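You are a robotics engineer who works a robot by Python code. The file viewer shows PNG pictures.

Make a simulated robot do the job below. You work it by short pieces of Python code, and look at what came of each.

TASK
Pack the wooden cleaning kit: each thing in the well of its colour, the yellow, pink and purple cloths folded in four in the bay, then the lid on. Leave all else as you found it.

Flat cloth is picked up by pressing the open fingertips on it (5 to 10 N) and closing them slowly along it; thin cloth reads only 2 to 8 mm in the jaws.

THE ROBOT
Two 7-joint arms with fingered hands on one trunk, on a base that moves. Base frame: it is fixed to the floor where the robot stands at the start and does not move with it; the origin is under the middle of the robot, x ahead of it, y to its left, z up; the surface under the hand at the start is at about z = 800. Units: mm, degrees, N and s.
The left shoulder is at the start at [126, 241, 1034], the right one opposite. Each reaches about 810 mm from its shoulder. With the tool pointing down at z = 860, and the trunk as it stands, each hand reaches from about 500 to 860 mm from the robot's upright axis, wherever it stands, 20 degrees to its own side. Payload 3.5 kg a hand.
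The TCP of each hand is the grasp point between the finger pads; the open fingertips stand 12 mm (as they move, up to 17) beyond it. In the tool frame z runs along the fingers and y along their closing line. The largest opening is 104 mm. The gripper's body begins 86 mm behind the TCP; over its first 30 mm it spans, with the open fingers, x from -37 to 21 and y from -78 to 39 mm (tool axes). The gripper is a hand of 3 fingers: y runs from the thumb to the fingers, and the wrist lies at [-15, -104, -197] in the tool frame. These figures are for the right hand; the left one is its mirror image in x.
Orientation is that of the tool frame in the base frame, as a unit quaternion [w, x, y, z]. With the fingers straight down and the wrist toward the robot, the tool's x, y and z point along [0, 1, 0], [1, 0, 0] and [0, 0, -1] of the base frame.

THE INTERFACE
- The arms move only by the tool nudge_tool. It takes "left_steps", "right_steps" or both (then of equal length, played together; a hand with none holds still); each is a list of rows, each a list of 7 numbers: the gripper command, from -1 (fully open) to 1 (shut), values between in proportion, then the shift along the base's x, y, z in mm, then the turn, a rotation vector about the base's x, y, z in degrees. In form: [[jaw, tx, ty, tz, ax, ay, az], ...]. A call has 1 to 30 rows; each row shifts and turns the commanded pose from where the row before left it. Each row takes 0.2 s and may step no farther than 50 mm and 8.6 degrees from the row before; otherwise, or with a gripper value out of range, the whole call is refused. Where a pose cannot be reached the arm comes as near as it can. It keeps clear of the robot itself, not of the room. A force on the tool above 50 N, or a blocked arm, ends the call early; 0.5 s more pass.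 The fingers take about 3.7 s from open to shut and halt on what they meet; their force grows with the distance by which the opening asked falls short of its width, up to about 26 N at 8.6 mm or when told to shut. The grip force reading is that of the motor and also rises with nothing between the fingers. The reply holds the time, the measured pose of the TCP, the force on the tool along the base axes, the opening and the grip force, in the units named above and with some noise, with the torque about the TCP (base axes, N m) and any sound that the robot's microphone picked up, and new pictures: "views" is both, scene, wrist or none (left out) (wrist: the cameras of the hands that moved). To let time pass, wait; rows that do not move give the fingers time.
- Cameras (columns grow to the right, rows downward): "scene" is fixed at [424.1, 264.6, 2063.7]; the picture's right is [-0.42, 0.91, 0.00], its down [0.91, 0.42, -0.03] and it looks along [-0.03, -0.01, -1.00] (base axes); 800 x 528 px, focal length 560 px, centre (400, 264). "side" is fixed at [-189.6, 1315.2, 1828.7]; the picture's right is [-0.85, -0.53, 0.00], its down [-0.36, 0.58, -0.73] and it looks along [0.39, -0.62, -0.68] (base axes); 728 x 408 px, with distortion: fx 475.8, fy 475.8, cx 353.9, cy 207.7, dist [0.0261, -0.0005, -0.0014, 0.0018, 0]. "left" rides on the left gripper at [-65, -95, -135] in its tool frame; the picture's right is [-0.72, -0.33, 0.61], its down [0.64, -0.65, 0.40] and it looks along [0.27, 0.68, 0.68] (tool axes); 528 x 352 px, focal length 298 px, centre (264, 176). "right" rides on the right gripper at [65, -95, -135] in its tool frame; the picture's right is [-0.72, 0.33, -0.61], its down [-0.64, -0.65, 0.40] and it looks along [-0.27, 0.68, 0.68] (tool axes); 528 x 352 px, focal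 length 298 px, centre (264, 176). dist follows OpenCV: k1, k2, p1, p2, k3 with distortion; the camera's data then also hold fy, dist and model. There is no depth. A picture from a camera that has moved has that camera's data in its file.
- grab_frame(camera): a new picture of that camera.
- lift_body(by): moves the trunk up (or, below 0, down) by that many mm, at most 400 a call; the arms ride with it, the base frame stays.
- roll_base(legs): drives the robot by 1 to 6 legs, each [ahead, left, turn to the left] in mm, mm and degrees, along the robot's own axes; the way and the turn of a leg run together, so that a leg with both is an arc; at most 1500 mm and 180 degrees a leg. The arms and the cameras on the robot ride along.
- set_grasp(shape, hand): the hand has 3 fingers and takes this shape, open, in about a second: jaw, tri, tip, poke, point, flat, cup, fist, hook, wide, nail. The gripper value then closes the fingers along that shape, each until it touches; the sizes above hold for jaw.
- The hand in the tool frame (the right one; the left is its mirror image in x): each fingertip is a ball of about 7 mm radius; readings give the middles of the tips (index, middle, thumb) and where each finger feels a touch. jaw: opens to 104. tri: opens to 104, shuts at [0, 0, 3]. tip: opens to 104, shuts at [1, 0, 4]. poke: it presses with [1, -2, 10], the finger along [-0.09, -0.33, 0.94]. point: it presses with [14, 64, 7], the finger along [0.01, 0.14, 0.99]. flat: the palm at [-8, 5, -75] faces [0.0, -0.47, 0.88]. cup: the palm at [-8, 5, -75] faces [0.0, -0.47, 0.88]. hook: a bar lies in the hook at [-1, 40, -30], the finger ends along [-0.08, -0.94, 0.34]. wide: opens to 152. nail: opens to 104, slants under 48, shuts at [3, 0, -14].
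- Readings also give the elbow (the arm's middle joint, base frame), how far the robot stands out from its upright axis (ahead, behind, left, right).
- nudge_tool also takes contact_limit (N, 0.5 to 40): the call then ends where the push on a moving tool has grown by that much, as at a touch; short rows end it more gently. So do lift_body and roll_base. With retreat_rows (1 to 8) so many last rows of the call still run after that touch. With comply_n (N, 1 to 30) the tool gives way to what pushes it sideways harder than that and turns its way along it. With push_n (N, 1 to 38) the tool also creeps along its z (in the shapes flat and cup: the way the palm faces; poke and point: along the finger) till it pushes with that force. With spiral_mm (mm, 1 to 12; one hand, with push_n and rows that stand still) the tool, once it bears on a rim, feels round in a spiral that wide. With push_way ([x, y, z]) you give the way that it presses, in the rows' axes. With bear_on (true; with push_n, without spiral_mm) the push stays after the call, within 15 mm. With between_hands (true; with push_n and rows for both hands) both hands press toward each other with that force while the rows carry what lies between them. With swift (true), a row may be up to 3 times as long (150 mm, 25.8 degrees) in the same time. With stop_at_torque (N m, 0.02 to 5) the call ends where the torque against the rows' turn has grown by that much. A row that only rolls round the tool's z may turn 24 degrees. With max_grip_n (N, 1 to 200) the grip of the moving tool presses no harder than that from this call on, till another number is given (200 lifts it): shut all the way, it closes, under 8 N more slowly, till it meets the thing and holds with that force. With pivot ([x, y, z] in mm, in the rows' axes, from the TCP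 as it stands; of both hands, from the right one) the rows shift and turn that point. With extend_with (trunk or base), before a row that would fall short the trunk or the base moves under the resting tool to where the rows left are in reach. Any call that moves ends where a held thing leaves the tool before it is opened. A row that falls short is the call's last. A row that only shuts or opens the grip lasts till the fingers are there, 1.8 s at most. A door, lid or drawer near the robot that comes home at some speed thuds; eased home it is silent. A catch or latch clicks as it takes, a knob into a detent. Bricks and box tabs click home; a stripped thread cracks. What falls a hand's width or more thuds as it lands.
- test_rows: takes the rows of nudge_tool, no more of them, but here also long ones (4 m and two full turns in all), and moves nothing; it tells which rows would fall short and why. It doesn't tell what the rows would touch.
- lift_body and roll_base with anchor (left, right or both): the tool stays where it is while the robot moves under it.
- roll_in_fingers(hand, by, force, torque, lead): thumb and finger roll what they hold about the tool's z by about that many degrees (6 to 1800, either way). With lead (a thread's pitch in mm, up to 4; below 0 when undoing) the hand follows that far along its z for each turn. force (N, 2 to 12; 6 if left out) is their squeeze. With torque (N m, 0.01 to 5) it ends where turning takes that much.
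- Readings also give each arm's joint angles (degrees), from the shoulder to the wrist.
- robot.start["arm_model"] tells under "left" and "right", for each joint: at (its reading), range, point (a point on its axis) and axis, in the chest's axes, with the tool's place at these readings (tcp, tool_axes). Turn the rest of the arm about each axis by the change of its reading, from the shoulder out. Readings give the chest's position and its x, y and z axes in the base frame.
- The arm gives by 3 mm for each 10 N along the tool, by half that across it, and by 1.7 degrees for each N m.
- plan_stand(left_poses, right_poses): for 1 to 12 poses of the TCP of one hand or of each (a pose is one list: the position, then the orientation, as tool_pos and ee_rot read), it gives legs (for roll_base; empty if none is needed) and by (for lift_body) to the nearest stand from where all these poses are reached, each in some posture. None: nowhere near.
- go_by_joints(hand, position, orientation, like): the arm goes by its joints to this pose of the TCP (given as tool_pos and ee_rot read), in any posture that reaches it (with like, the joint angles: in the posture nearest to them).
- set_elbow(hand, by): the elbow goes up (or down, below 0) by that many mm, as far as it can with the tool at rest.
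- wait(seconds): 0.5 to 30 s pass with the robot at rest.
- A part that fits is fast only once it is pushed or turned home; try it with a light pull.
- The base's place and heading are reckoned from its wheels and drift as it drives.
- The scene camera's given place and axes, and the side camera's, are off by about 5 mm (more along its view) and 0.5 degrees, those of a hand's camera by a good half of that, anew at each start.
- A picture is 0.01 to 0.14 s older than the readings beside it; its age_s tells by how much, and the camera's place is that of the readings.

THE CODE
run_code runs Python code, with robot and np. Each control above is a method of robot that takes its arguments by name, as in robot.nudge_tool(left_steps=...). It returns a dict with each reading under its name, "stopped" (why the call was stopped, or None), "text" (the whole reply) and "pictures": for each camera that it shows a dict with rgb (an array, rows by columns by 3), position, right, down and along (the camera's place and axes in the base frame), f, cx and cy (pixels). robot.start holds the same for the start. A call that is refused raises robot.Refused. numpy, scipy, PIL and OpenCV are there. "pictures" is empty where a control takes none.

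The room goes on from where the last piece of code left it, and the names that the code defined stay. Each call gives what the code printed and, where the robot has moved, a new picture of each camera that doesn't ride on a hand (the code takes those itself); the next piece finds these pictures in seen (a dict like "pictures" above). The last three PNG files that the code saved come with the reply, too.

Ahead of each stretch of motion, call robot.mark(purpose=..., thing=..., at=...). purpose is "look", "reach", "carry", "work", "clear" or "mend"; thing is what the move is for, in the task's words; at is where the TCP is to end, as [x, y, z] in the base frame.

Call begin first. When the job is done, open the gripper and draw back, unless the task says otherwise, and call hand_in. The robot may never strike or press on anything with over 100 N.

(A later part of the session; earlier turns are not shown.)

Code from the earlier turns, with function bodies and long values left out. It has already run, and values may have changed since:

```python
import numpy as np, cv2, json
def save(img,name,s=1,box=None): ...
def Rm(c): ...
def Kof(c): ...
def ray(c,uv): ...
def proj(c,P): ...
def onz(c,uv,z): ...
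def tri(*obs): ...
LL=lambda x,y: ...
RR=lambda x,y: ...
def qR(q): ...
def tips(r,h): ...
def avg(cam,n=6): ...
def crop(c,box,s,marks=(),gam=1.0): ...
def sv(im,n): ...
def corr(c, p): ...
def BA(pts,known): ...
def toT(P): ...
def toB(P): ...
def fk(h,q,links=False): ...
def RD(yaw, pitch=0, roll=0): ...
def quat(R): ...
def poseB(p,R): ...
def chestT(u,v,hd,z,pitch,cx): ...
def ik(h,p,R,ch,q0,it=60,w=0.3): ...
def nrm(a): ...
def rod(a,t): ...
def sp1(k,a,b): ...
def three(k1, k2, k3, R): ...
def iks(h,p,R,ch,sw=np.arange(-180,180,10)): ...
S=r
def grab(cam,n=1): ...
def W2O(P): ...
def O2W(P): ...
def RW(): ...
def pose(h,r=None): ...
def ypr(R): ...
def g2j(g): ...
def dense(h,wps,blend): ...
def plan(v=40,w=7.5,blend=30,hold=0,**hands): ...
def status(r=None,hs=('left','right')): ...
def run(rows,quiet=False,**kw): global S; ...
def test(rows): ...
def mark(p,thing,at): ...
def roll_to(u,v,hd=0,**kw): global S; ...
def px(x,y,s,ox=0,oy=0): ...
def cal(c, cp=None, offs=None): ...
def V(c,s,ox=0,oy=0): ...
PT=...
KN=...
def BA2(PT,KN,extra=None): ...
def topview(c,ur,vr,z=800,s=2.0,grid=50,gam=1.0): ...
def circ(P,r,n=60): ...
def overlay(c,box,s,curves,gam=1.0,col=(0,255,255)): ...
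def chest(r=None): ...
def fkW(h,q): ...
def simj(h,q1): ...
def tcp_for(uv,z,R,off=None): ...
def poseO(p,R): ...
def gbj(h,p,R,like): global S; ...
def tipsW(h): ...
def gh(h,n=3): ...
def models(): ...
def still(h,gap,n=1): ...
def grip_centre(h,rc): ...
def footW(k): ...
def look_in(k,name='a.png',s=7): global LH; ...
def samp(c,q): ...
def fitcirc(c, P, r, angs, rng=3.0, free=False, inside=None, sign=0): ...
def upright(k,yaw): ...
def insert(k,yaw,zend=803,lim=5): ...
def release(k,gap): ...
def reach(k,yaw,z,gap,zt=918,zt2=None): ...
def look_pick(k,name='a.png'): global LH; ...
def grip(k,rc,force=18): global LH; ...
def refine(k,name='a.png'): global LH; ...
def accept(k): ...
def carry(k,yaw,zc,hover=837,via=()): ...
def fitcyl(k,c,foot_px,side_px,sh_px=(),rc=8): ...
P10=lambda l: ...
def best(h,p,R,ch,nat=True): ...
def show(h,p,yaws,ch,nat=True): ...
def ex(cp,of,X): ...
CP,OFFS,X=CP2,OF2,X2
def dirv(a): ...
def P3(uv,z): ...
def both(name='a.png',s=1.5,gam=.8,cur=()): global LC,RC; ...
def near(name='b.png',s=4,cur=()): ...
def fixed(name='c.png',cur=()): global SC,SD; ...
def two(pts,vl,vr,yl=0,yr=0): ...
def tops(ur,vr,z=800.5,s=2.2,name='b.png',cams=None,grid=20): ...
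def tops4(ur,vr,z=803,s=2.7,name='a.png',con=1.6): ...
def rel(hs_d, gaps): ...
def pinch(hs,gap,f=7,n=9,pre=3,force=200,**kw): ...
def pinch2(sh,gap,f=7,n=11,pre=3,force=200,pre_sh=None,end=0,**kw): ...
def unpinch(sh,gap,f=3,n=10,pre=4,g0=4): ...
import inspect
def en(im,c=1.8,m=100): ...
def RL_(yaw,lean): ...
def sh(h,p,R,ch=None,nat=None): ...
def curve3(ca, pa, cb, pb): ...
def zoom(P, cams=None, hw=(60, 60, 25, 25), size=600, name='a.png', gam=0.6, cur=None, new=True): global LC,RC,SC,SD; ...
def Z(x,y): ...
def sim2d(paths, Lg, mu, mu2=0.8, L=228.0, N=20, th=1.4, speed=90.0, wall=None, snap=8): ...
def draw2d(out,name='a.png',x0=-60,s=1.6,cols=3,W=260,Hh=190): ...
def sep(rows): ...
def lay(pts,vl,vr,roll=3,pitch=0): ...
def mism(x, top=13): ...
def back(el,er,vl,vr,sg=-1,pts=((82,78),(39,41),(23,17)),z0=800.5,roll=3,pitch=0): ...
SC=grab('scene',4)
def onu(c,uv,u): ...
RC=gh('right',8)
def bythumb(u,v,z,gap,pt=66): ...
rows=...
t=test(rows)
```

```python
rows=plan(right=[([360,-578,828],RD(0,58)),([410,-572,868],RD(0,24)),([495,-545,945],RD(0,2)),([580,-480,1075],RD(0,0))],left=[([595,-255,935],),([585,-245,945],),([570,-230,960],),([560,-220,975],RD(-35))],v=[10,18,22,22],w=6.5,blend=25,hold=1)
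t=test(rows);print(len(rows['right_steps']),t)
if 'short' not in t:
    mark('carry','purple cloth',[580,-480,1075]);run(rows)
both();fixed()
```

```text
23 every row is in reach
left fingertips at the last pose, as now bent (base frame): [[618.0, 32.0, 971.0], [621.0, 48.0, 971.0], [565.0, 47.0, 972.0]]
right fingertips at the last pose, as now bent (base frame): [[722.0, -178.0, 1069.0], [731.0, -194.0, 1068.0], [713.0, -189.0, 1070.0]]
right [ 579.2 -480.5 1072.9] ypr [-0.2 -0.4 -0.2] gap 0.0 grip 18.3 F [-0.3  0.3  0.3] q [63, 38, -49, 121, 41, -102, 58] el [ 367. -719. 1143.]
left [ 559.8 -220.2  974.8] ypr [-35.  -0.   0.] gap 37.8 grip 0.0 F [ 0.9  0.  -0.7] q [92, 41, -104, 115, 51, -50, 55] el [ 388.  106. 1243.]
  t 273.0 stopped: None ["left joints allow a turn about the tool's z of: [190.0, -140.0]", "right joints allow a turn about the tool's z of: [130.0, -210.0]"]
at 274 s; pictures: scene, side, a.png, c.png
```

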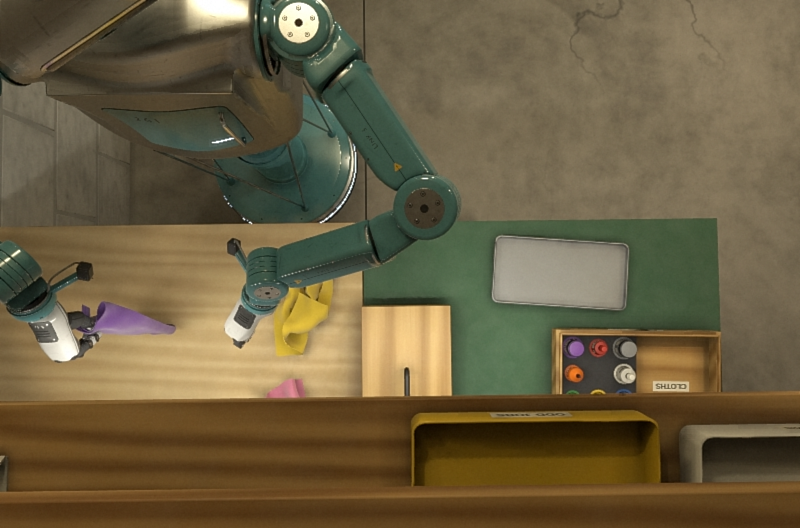

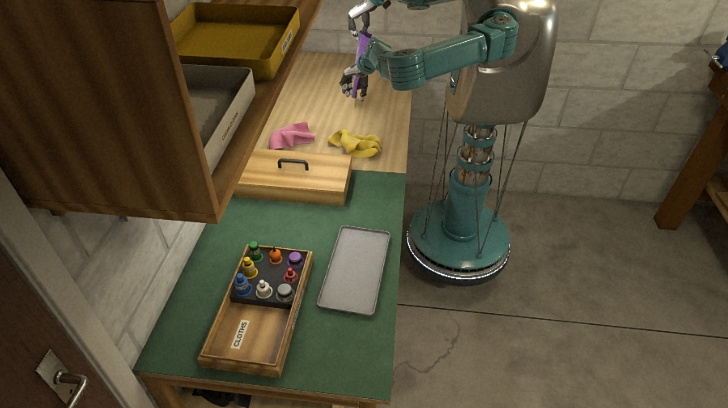

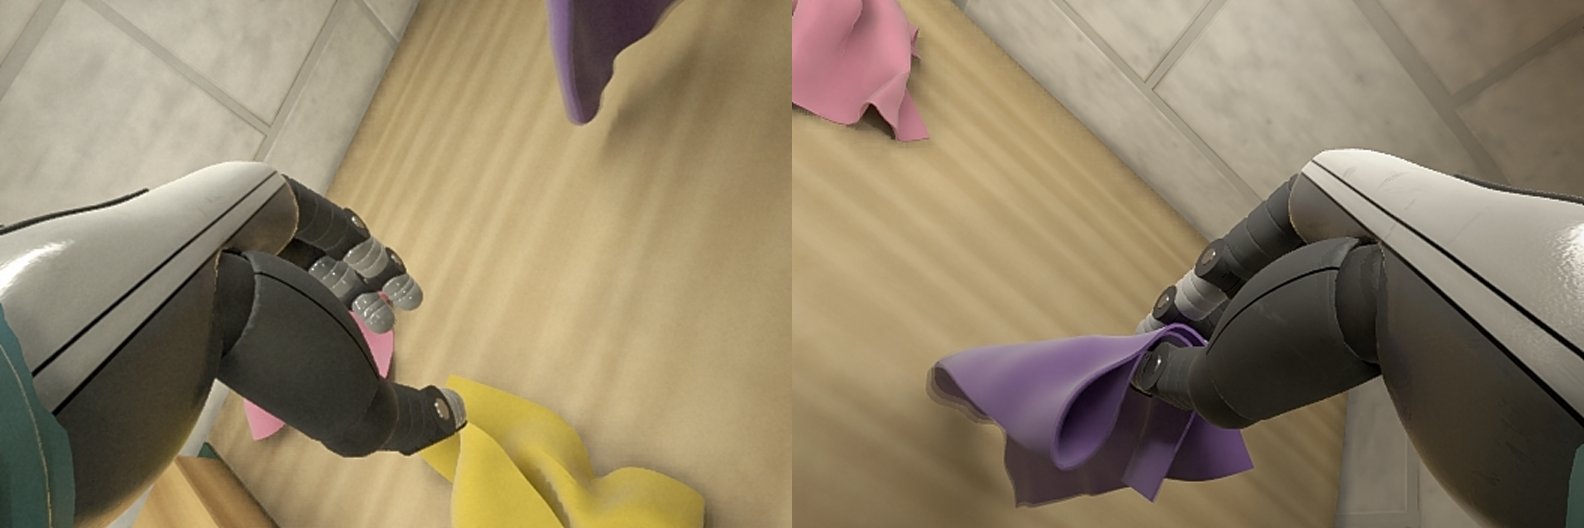

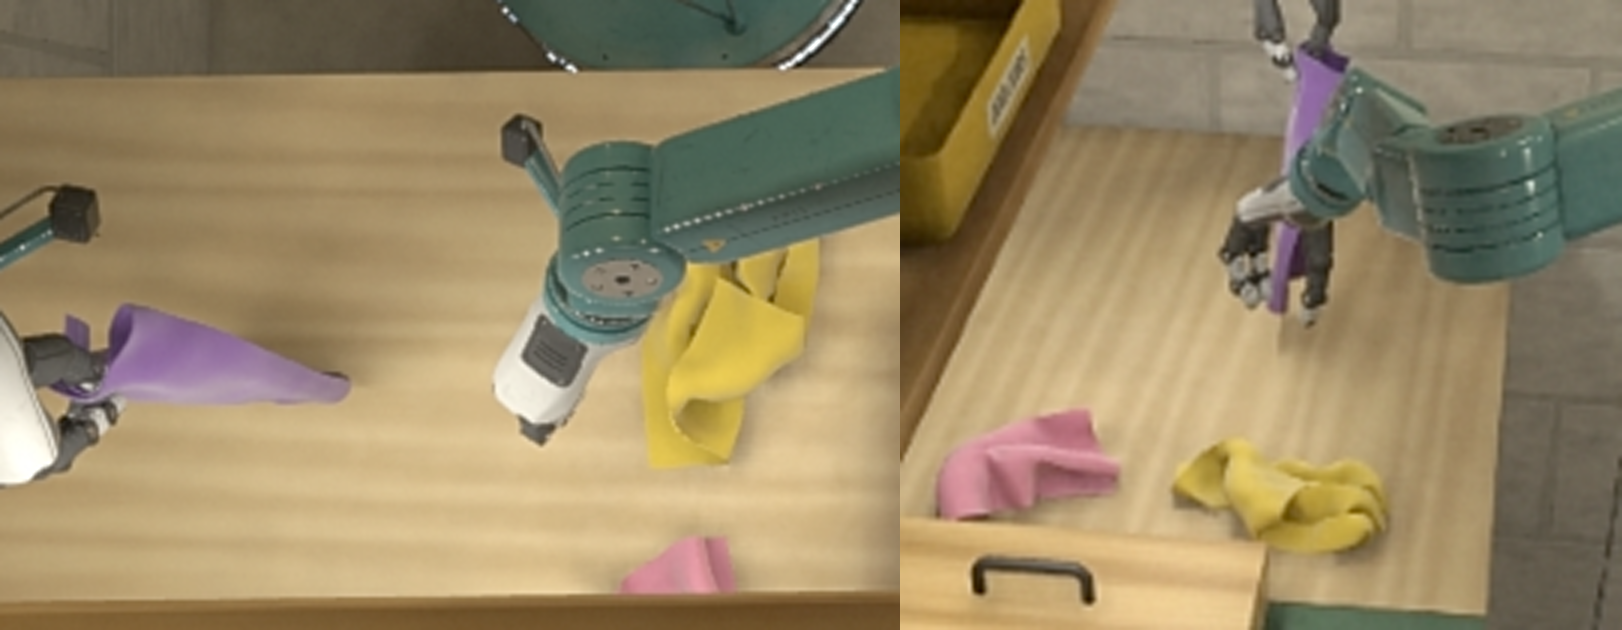

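```python
print({k:np.round(v,1).tolist() for k,v in X.items()})
rows=plan(right=[([572,-455,1125],RD(0,0))],v=16);t=test(rows);print(t)
mark('carry','purple cloth',[582,635,1125]);run(rows,quiet=True)
roll_to(100,780)
STOP=3;OFFS[3]=OFFS[2].copy()
LC,RC=gh('left',4),gh('right',4);SC,SD=grab('scene',4),grab('side',4)
K=[v for k,v in X.items() if v[1]>250]
sv(overlay(LC,(0,0,528,352),2.5,K,gam=.8),'a.png');sv(overlay(RC,(0,0,528,352),2.5,K,gam=.8),'b.png')
```

```text
{'w purple': [645.6, 437.0, 827.8], 'w red': [647.7, 492.7, 827.8], 'w grey': [648.9, 549.4, 827.8], 'w orange': [701.9, 435.9, 827.8], 'w white': [705.4, 547.4, 827.8], 'w yellow': [759.2, 490.5, 827.8], 'w blue': [761.2, 546.9, 827.8], 'w green': [758.3, 434.3, 827.8], 'blue': [467.6, 304.5, 884.2], 'red': [522.7, 316.7, 861.8], 'purple': [483.7, 393.5, 850.0], 'grey': [456.1, 463.9, 852.0], 'white': [518.7, 452.1, 869.1], 'yellow': [530.8, 515.1, 880.9], 'orange': [460.0, 522.0, 873.3], 'green': [425.6, 368.7, 881.0], 'lid t fr': [550.1, -21.0, 861.2], 'lid t fl': [549.7, 166.3, 858.0], 'lid t bl': [911.9, 165.1, 857.8], 'lid t br': [910.9, -20.4, 859.1], 'lid b fl': [549.9, 166.4, 800.5], 'purple c': [648.7, -271.1, 799.7], 'purple c2': [525.5, -445.5, 799.6], 'yellow tip': [517.6, -159.6, 829.3], 'yellow c': [653.8, -155.7, 818.6], 'table fl': [363.3, 777.6, 801.8], 'lip fr': [614.5, 407.3, 841.4], 'box fr': [606.1, 400.9, 833.7]}
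every row is in reach
right fingertips at the last pose, as now bent (base frame): [[704.0, -157.0, 1121.0], [710.0, -173.0, 1121.0], [695.0, -168.0, 1122.0]]
base [ 99.  771.1   0. ] 0.7386814270990425
left [566.6 868.  974.6] ypr [-34.7   0.   -0.2] gap 37.8 grip 0.0 F [1.  0.2 0.1] q [92, 41, -105, 115, 51, -50, 54] el [ 391. 1192. 1243.]
right [ 582.   633.9 1125.1] ypr [0.6 0.2 0.3] gap 0.0 grip 17.9 F [-0.   0.2 -0.2] q [77, 36, -56, 120, 50, -105, 66] el [ 407.  377. 1196.]
  t 282.5 stopped: None []
at 283 s; pictures: scene, side, a.png, b.png
```

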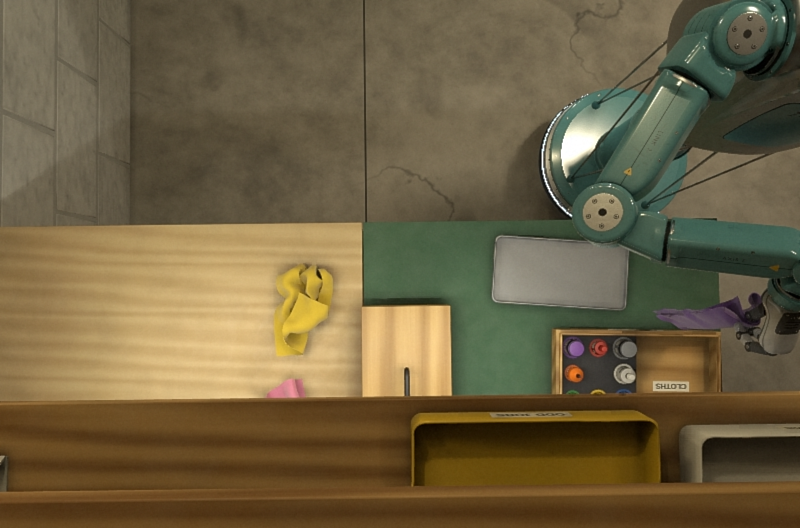

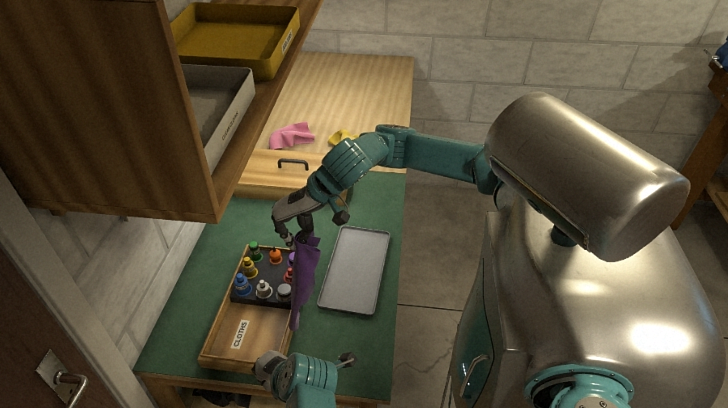

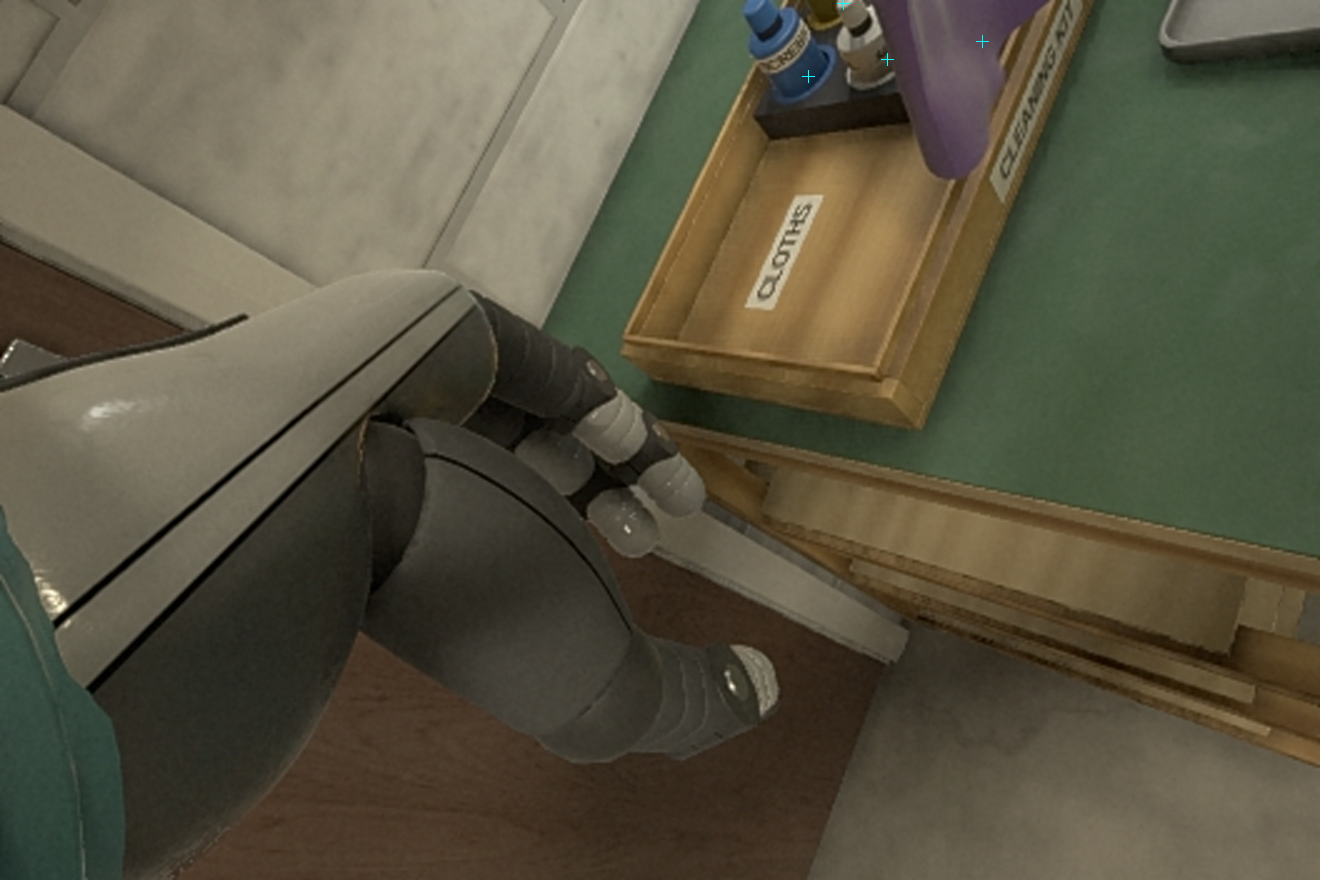

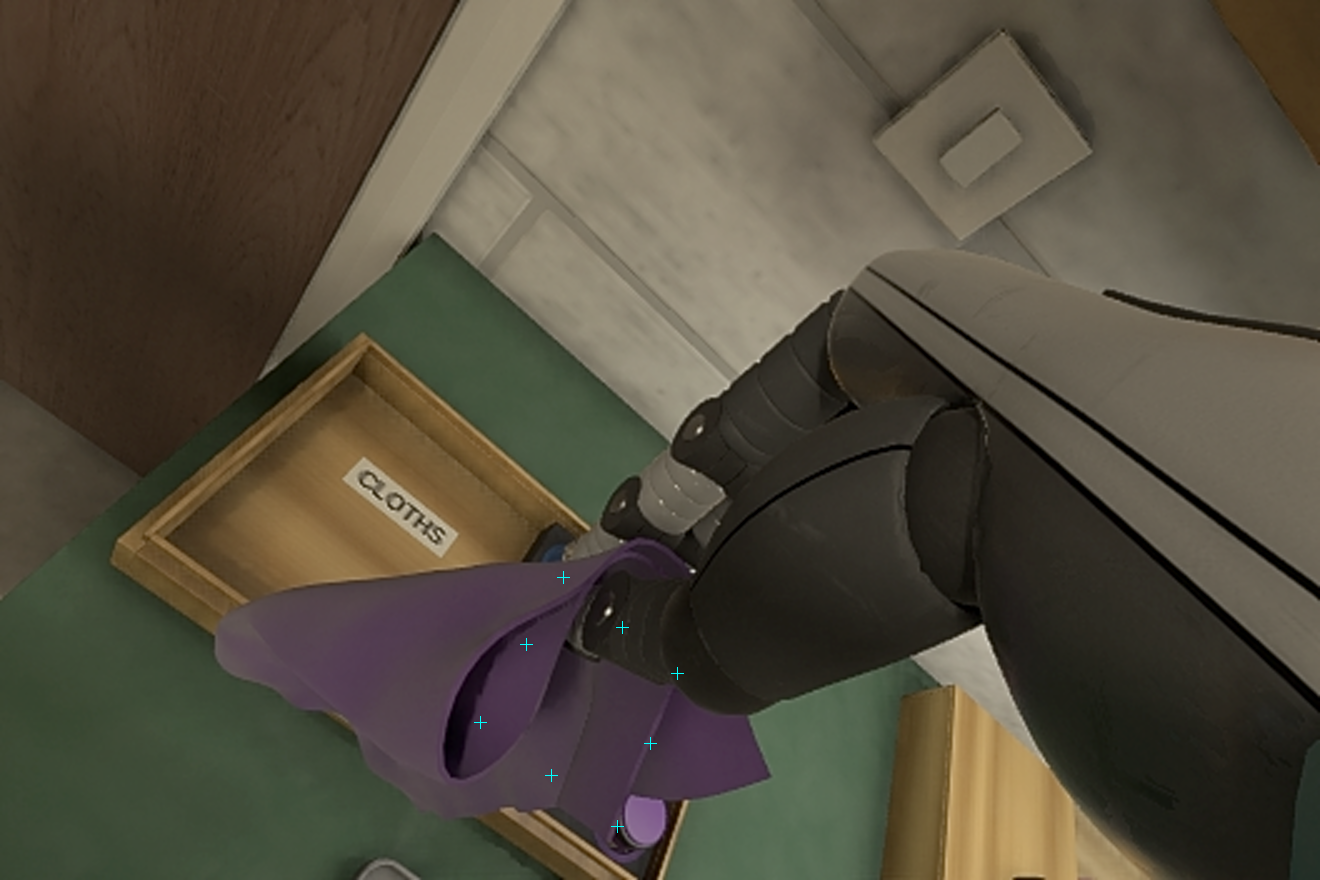

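```python
sv(np.hstack([crop(SC,(620,320,740,400),8,gam=.7),crop(SD,(190,280,300,387),6,gam=.7)[:640]]),'a.png')
sv(np.hstack([crop(LC,(235,20,395,180),5,gam=.7),crop(RC,(35,110,195,270),5,gam=.7)]),'b.png')
```

```text
at 283 s; pictures: a.png, b.png
```

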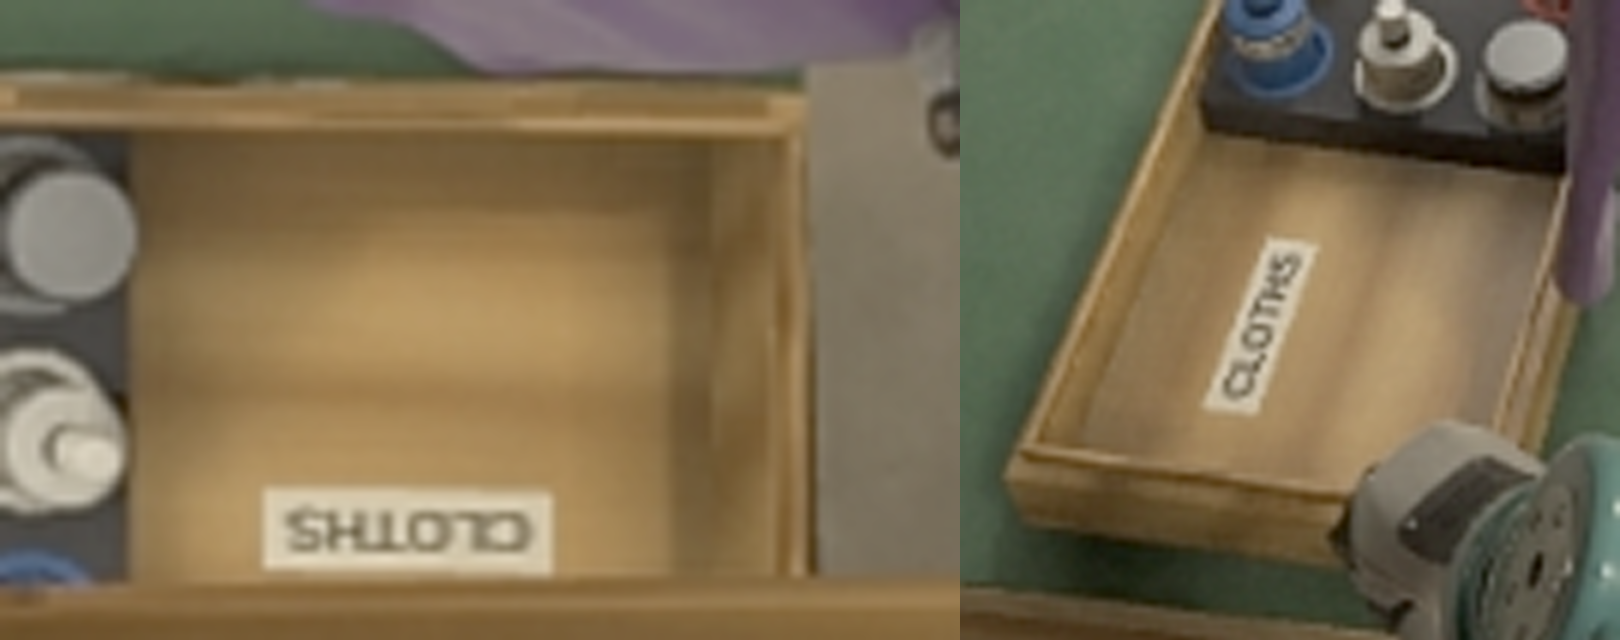

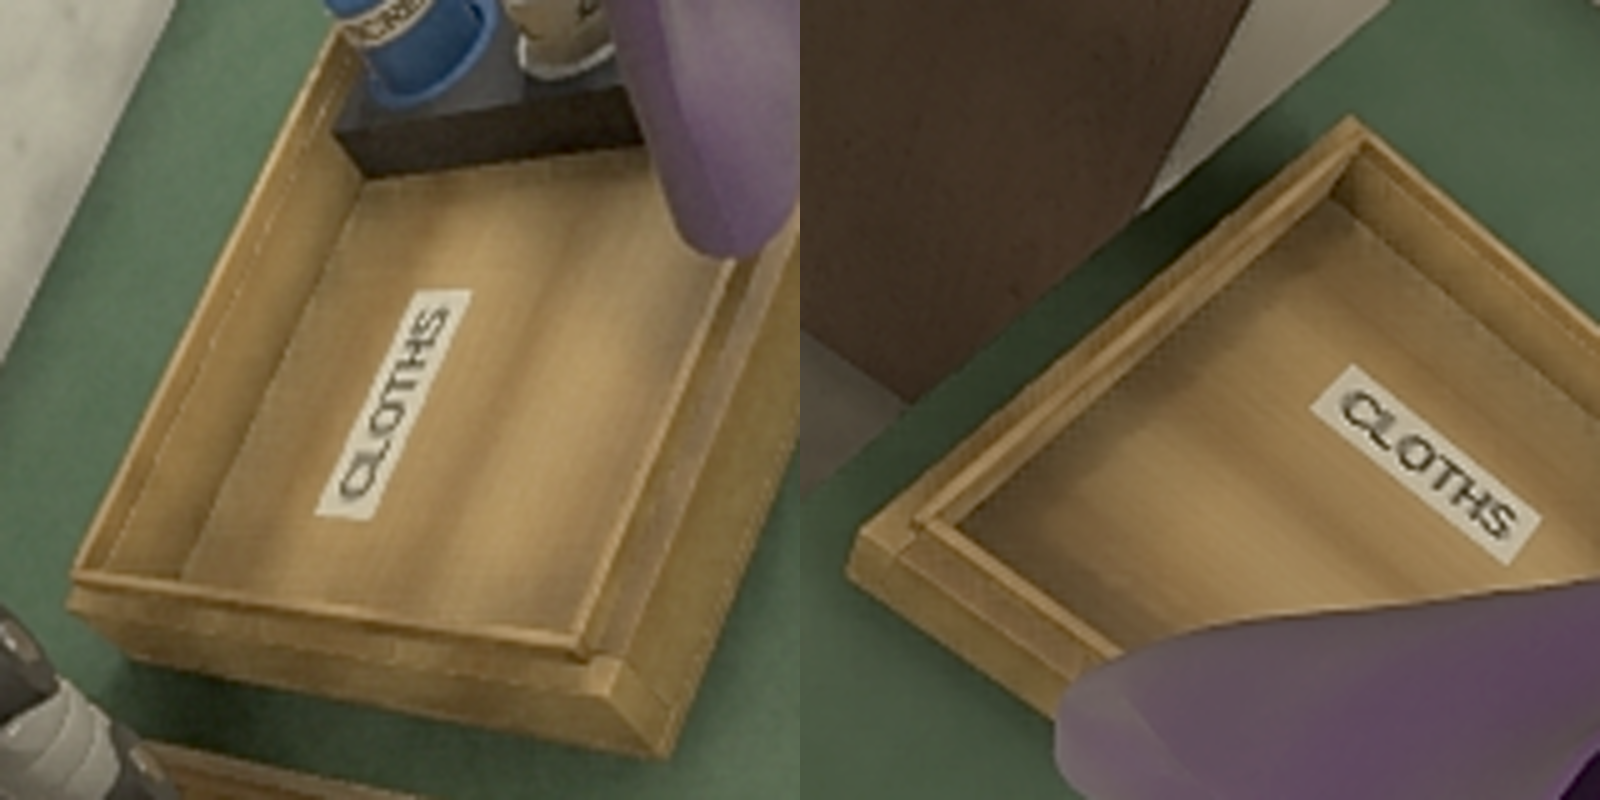

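```python
s_,d_,l_,r_=V(SC,8,620,320),V(SD,6,190,280),V(LC,5,235,20),V(RC,5,35,110)
PT['lab nr']=[s_(263,489),d_(358,246),l_(472,290),r_(708,566)]
PT['lab fr']=[s_(264,570),d_(308,237),l_(414,291),r_(741,520)]
PT['lab nl']=[s_(553,493),d_(297,415),l_(372,521),r_(510,406)]
PT['lab fl']=[d_(242,407),l_(315,515),r_(554,363)]
PT['box fl']=[s_(805,92),l_(607,696),r_(61,528)]
PT['box fl b']=[l_(667,758),r_(46,572)]
PT['box bl']=[d_(44,482),l_(66,603),r_(550,115)]
PT['lip fl']=[l_(579,643),r_(115,518)]
PT['lip bl']=[l_(72,575),r_(560,131),d_(58,450)]
PT['foam bl']=[l_(333,131),d_(238,100)]
CP2,OF2,X2=BA2(PT,KN,ex)
print({k:np.round(v-CP[k],2).tolist() for k,v in CP2.items()},{k:np.round(v,2).tolist() for k,v in OF2.items()})
for k in list(PT)[-10:]: print(k,X2[k].round(1),[np.round(proj(cal(c,CP2,OF2),X2[k])-uv,1).tolist() for c,uv in PT[k]])
CP,OFFS,X=CP2,OF2,X2;OFF=OFFS[3].copy();status();print(X['box fr'],X['lip fr'])
print(onz(cal(RC),[r_(528,198)[1]],X['lab nl'][2]),onz(cal(LC),[l_(362,181)[1],l_(640,145)[1]],X['lab nl'][2]))
```

```text
rms 0.7719324566369307
{'scene': [-0.03, 0.04, 0.02, 0.88, 0.14, -0.8], 'side': [-0.0, 0.01, 0.01, 0.62, 0.37, 0.93], 'left': [0.01, -0.02, -0.0, 0.11, 0.28, -0.31], 'right': [-0.03, -0.0, 0.03, -0.0, 0.65, -0.45]} {0: [0.0, 0.0, 0.0], 1: [0.38, -0.72, 0.03], 2: [-6.3, 4.7, 0.52], 3: [-2.58, 2.49, 0.48]}
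lab nr [726.2 622.2 803.4] [[0.1, 0.2], [-0.2, -0.2], [0.6, -0.1], [-0.2, -0.2]]
lab fr [747.6 621.6 804.1] [[0.1, -0.2], [-0.1, 0.0], [0.7, 0.1], [0.4, -0.3]]
lab nl [727.7 702.6 803.5] [[-0.1, -0.1], [-0.3, 0.1], [-0.3, -0.2], [-0.2, 0.3]]
lab fl [750.1 701.7 803.2] [[-0.1, 0.1], [-0.0, -0.1], [-0.0, 0.1]]
box fl [614.5 759.4 833.8] [[-0.0, -0.0], [-0.2, 0.0], [-0.0, 0.2]]
box fl b [614.4 759.  799.6] [[-0.2, 0.0], [-0.0, 0.2]]
box bl [804.2 755.6 833.1] [[0.1, -0.8], [-0.0, 0.9], [0.1, -0.0]]
lip fl [620.3 751.6 842.9] [[-0.2, 0.0], [-0.0, 0.2]]
lip bl [796.5 748.6 841.8] [[0.1, 0.2], [0.6, -0.4], [1.3, 0.1]]
foam bl [788.5 574.5 828.7] [[0.0, -0.1], [-0.1, 0.1]]
left [563.  870.1 974.6] ypr [-34.7   0.   -0.2] gap 37.8 grip 0.0 F [1.  0.2 0.1] q [92, 41, -105, 115, 51, -50, 54] el [ 387. 1194. 1243.]
right [ 578.4  635.9 1125.1] ypr [0.6 0.2 0.3] gap 0.0 grip 17.9 F [-0.   0.2 -0.2] q [77, 36, -56, 120, 50, -105, 66] el [ 403.  379. 1196.]
  t 282.5 stopped: None []
[605.6 401.2 833.7] [613.9 407.7 841.5]
[793.5 744.6 803.5] [[793.7 573.1 803.5]
 [689.2 575.3 803.5]]
at 283 s; pictures: none, as the robot has not moved
```

```python
zoom([578,636,960],hw=(170,110,70,70),size=600,cur=[])
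```

```text
at 283 s; pictures: a.png
```

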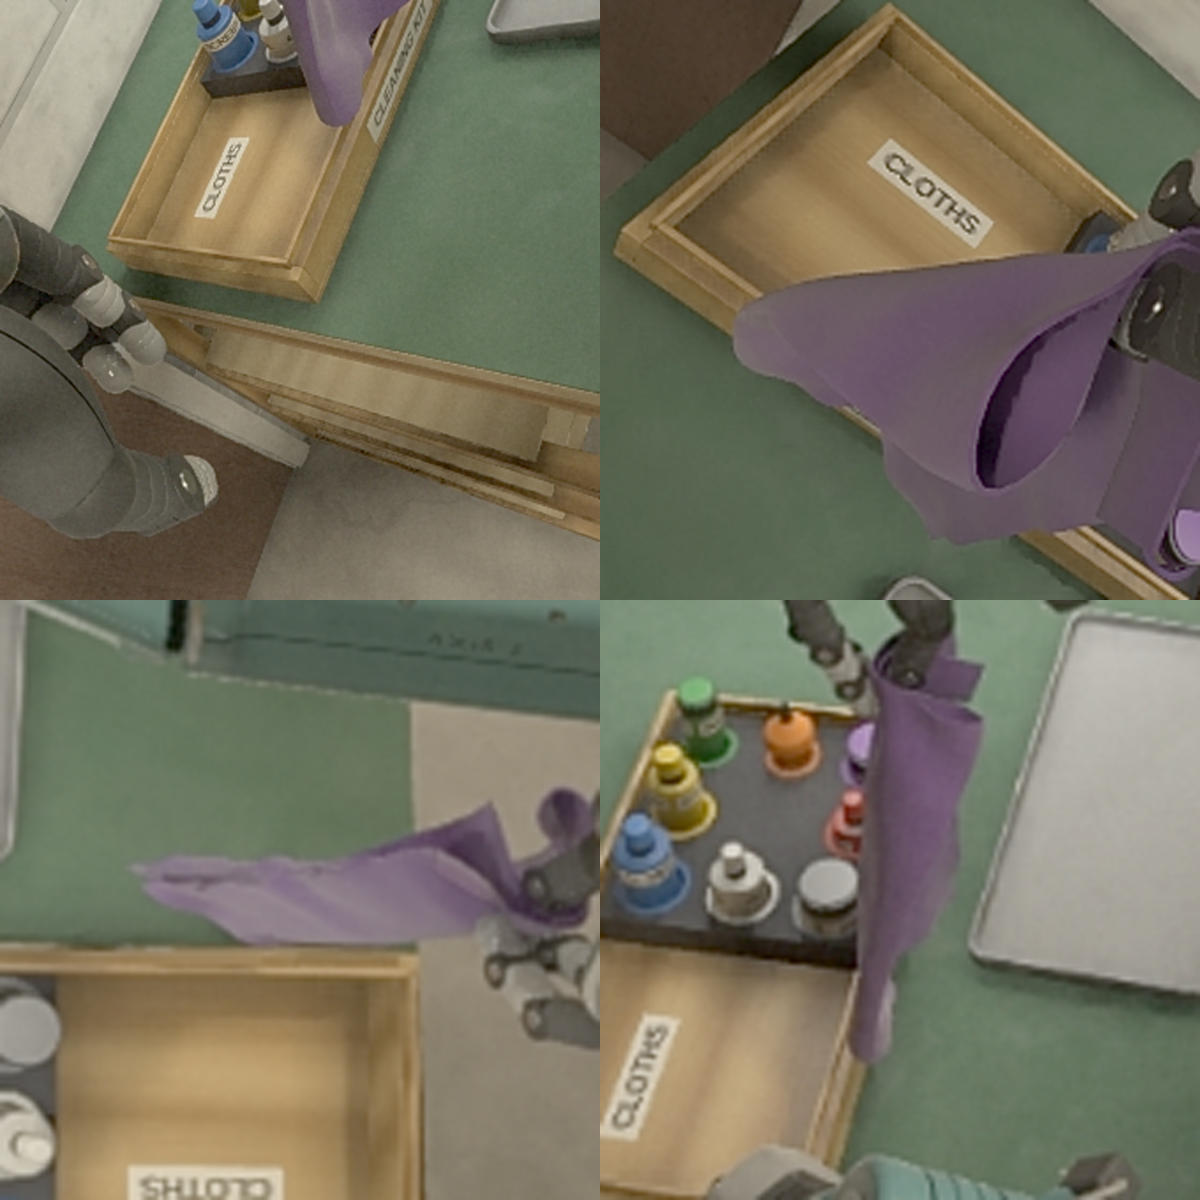

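```python
print('fold end',tri(Z(337,126),Z(736,342),Z(868,1062)))
print('open corner',tri(Z(935,538),Z(130,868)))
print('wing fold',tri(Z(987,488),Z(562,790),Z(982,718)))
src=inspect.getsource(sim2d).replace("        if k%5==0:","""        if wall is not None:
            for cx,cy,cr in wall:
                d=np.array([cx,cy])-x[:,:-1];s=np.clip((d*t).sum(2)/l,0,1);r_=s[...,None]*e-d;dd=np.linalg.norm(r_,axis=2);fn=np.maximum(0,cr-dd)*kc*.4
                if fn.any():
                    vr=v[:,:-1]*(1-s[...,None])+v[:,1:]*s[...,None];vt=(vr*t).sum(2);fc=fn[...,None]*r_/dd[...,None]-(np.sign(vt)*np.minimum(.4*fn,np.abs(vt)*800))[...,None]*t
                    F[:,:-1]+=fc*(1-s[...,None]);F[:,1:]+=fc*s[...,None]
        if k%5==0:""")
exec(src)
# x = 800 - u ; far wall inner face at u=793 -> x=7, top 38 above the floor
wall=[(4,35,4),(3.5,28,4),(3.5,20,4),(3.5,12,4),(3.5,4,4),(-2,27,4)]
P=[];Ls=[];ms=[]
V_=[[(-25,265,0),(-10,248,0),(60,222,0),(182,121,0),(112,78,0),(69,41,0)],[(-25,265,0),(-10,248,0),(50,225,0),(175,126,0),(105,78,0),(62,41,0)],[(-10,265,0),(25,240,0),(75,205,0),(182,121,0),(112,78,0),(69,41,0)]]
for Lg_ in(12,16):
  for m_ in(.35,.8):
    for vv in V_: P.append(vv);Ls.append(Lg_);ms.append(m_)
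out=sim2d(P,Ls,ms,L=226,N=30,snap=14,th=2.8,wall=wall)
for b in range(len(P)): print(Ls[b],ms[b],b%3,'edge u',800-out[-1,b,-1,0].round(),'fold u',800-out[-1,b,:,0].max().round(),'loop h',out[-1,b,10:,1].max().round(),'mismatch',round(mism(out[-1,b]-[0,1.4],22)))
draw2d(out,x0=-40)
```

```text
fold end (array([588.3, 692.2, 893.3]), [array([1.6, 0.1]), array([ 1.6, -2.7]), array([ 0.7, -0. ])])
open corner (array([564.7, 583.7, 900.1]), [array([ 0.2, -0.6]), array([-0.1, -0.3])])
wing fold (array([ 524.2,  651. , 1125.5]), [array([ 2. , -2.6]), array([-0.1, -0.2]), array([0.4, 0.2])])
12 0.35 0 edge u 752.0 fold u 643.0 loop h 12.0 mismatch 24
12 0.35 1 edge u 750.0 fold u 646.0 loop h 12.0 mismatch 32
12 0.35 2 edge u 753.0 fold u 643.0 loop h 12.0 mismatch 23
12 0.8 0 edge u 761.0 fold u 648.0 loop h 12.0 mismatch 15
12 0.8 1 edge u 760.0 fold u 650.0 loop h 12.0 mismatch 23
12 0.8 2 edge u 761.0 fold u 648.0 loop h 12.0 mismatch 16
16 0.35 0 edge u 752.0 fold u 645.0 loop h 16.0 mismatch 24
16 0.35 1 edge u 752.0 fold u 648.0 loop h 16.0 mismatch 31
16 0.35 2 edge u 753.0 fold u 646.0 loop h 16.0 mismatch 24
16 0.8 0 edge u 763.0 fold u 651.0 loop h 16.0 mismatch 14
16 0.8 1 edge u 763.0 fold u 653.0 loop h 15.0 mismatch 20
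16 0.8 2 edge u 764.0 fold u 652.0 loop h 16.0 mismatch 13
at 283 s; pictures: a.png
```

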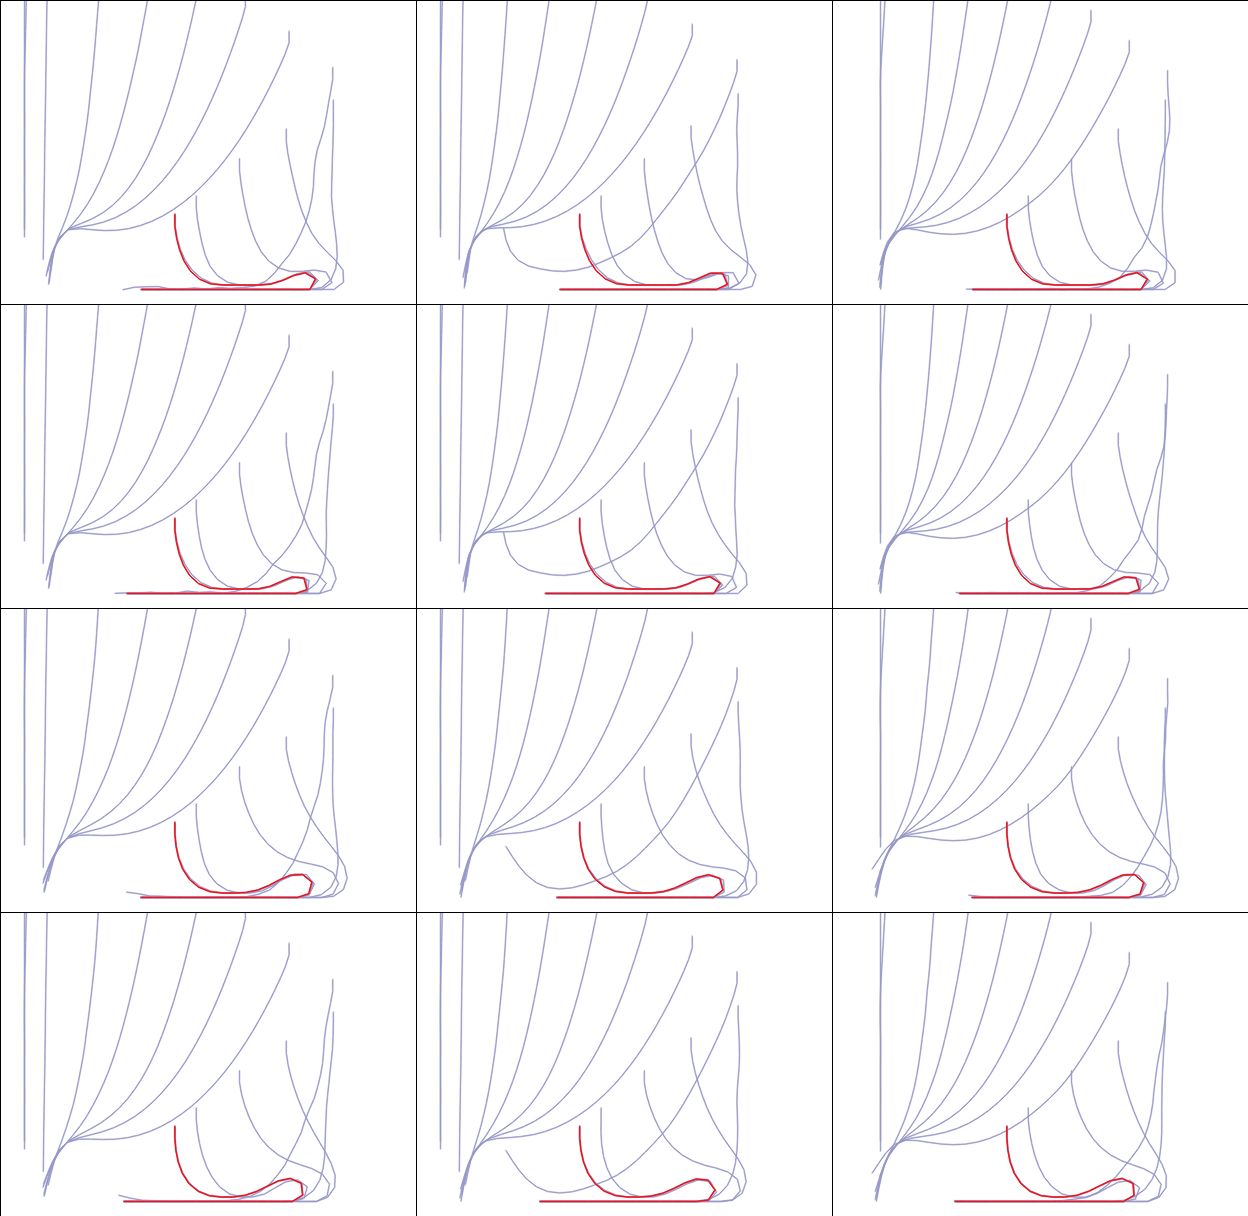

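```python
def smooth(rows,k=4):
    out={}
    for h,r in rows.items():
        a=np.array(r);b=np.c_[[np.convolve(a[:,i],np.ones(k)/k) for i in range(1,7)]].T
        j=np.r_[[a[0,0]]*((k-1)//2),a[:,0],[a[-1,0]]*(k-1-(k-1)//2)];out[h]=np.c_[j,b].tolist()
    return out
rows=smooth(plan(right=[([752,658,1078],RD(5,20))],v=24));t=test(rows);print(len(rows['right_steps']),t)
if 'short' not in t:
    mark('carry','purple cloth',[752,658,1078]);run(rows)
zoom([765,660,900],hw=(170,120,70,75),size=600,cur=[])
```

```text
12 every row is in reach
right fingertips at the last pose, as now bent (base frame): [[394.0, 926.0, 1075.0], [401.0, 911.0, 1075.0], [387.0, 915.0, 1072.0]]
right [ 752.   658.7 1077.4] ypr [ 5.  20.  -0.1] gap 0.0 grip 17.9 F [0.5 0.4 0.8] q [73, 28, -65, 91, 26, -68, 55] el [ 416.  417. 1171.]
  t 285.9 stopped: None ["right joints allow a turn about the tool's z of: [100.0, -100.0]"]
at 286 s; pictures: scene, side, a.png
```

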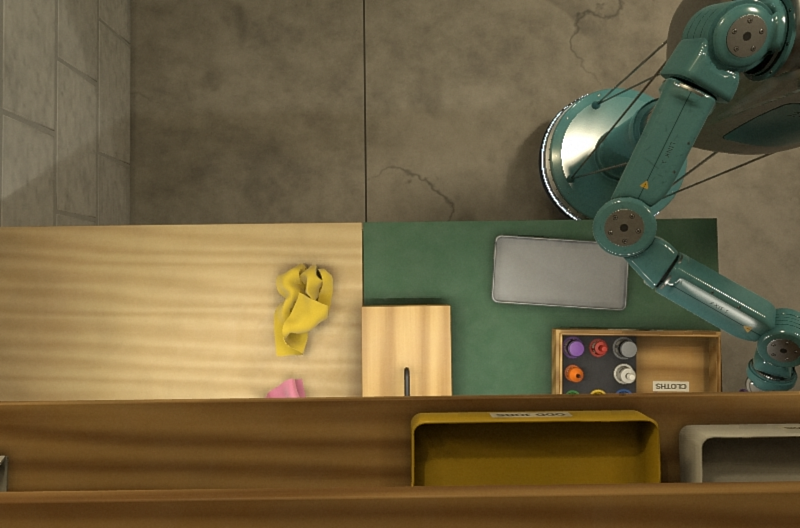

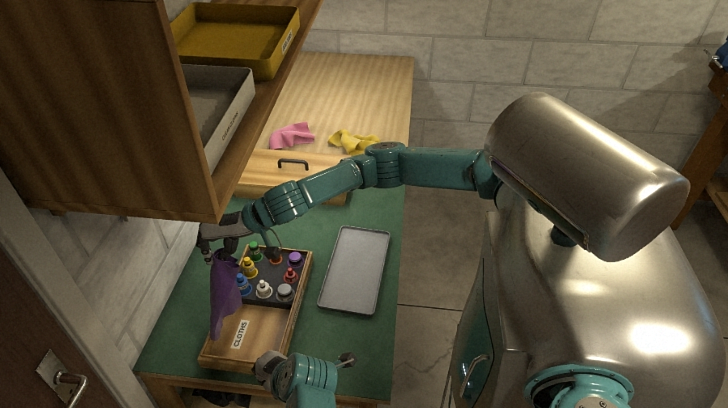

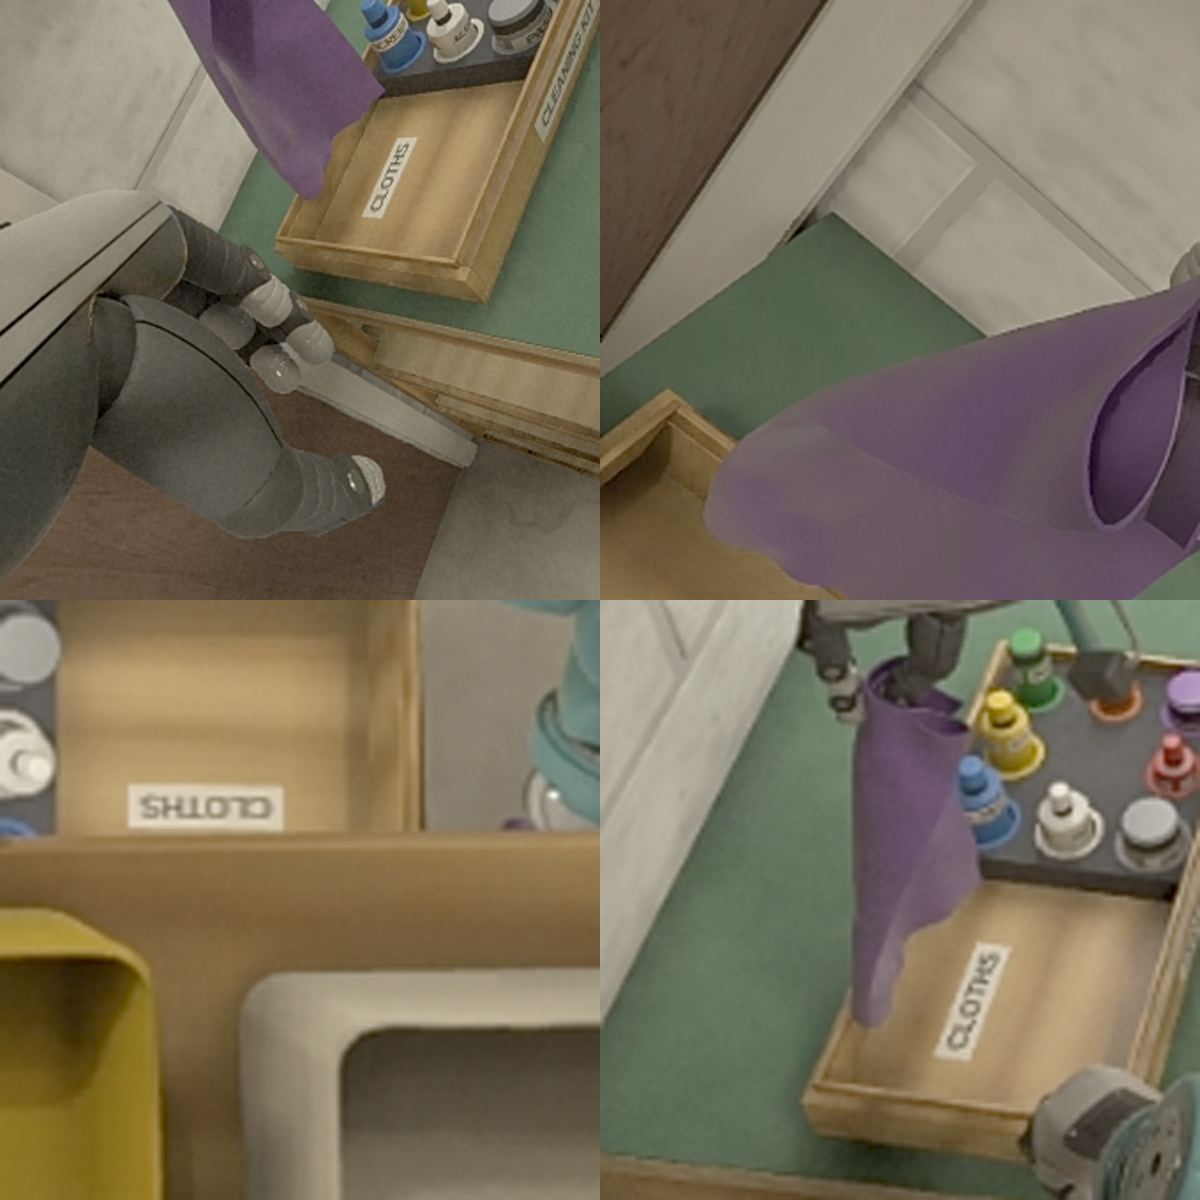

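```python
print('fold end',tri(Z(312,198),Z(707,520),Z(866,1028)))
print('open corner',tri(Z(385,91),Z(982,885)))
print(curve3(Z(0,0)[0],[Z(*q)[1] for q in[(330,150),(345,125),(365,112)]],Z(700,700)[0],[Z(*q)[1] for q in[(890,1000),(903,945),(945,918),(982,885)]]))
P=[];Ls=[];ms=[]
V_=[[(14,262,0),(16,236,0),(60,213,0),(180,121,0),(118,78,0),(75,41,0)],[(14,262,0),(16,236,0),(70,212,0),(180,123,0),(118,78,0),(75,41,0)],[(14,262,0),(16,236,0),(55,208,0),(172,121,0),(110,78,0),(67,41,0)]]
for Lg_ in(12,17):
  for m_ in(.35,.8):
    for vv in V_: P.append(vv);Ls.append(Lg_);ms.append(m_)
out=sim2d(P,Ls,ms,L=228,N=30,snap=14,th=2.8,wall=wall,speed=70)
for b in range(len(P)): print(Ls[b],ms[b],b%3,'edge u',800-out[-1,b,-1,0].round(),'fold u',800-out[-1,b,:,0].max().round(),'loop h',out[-1,b,10:,1].max().round(),'mismatch',round(mism(out[-1,b]-[0,1.4],20)))
draw2d(out,x0=-40)
```

```text
fold end (array([777. , 708.5, 839.6]), [array([-0.1,  1.2]), array([ 4.8, -4.2]), array([1.9, 0. ])])
open corner (array([741.3, 607.9, 846.8]), [array([-0.1,  0.1]), array([ 0. , -0.1])])
[([775.0, 662.9, 846.4], np.float64(0.05)), ([758.5, 646.7, 856.3], np.float64(0.05)), ([752.1, 628.0, 848.0], np.float64(0.0))]
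12 0.35 0 edge u 772.0 fold u 651.0 loop h 12.0 mismatch -3
12 0.35 1 edge u 770.0 fold u 649.0 loop h 12.0 mismatch -1
12 0.35 2 edge u 777.0 fold u 656.0 loop h 12.0 mismatch 0
12 0.8 0 edge u 778.0 fold u 653.0 loop h 12.0 mismatch -8
12 0.8 1 edge u 776.0 fold u 652.0 loop h 11.0 mismatch -7
12 0.8 2 edge u 779.0 fold u 658.0 loop h 12.0 mismatch -1
17 0.35 0 edge u 773.0 fold u 652.0 loop h 16.0 mismatch -3
17 0.35 1 edge u 771.0 fold u 651.0 loop h 16.0 mismatch -2
17 0.35 2 edge u 776.0 fold u 657.0 loop h 16.0 mismatch 0
17 0.8 0 edge u 783.0 fold u 657.0 loop h 16.0 mismatch -13
17 0.8 1 edge u 782.0 fold u 657.0 loop h 16.0 mismatch -12
17 0.8 2 edge u 775.0 fold u 657.0 loop h 16.0 mismatch 2
at 286 s; pictures: a.png
```

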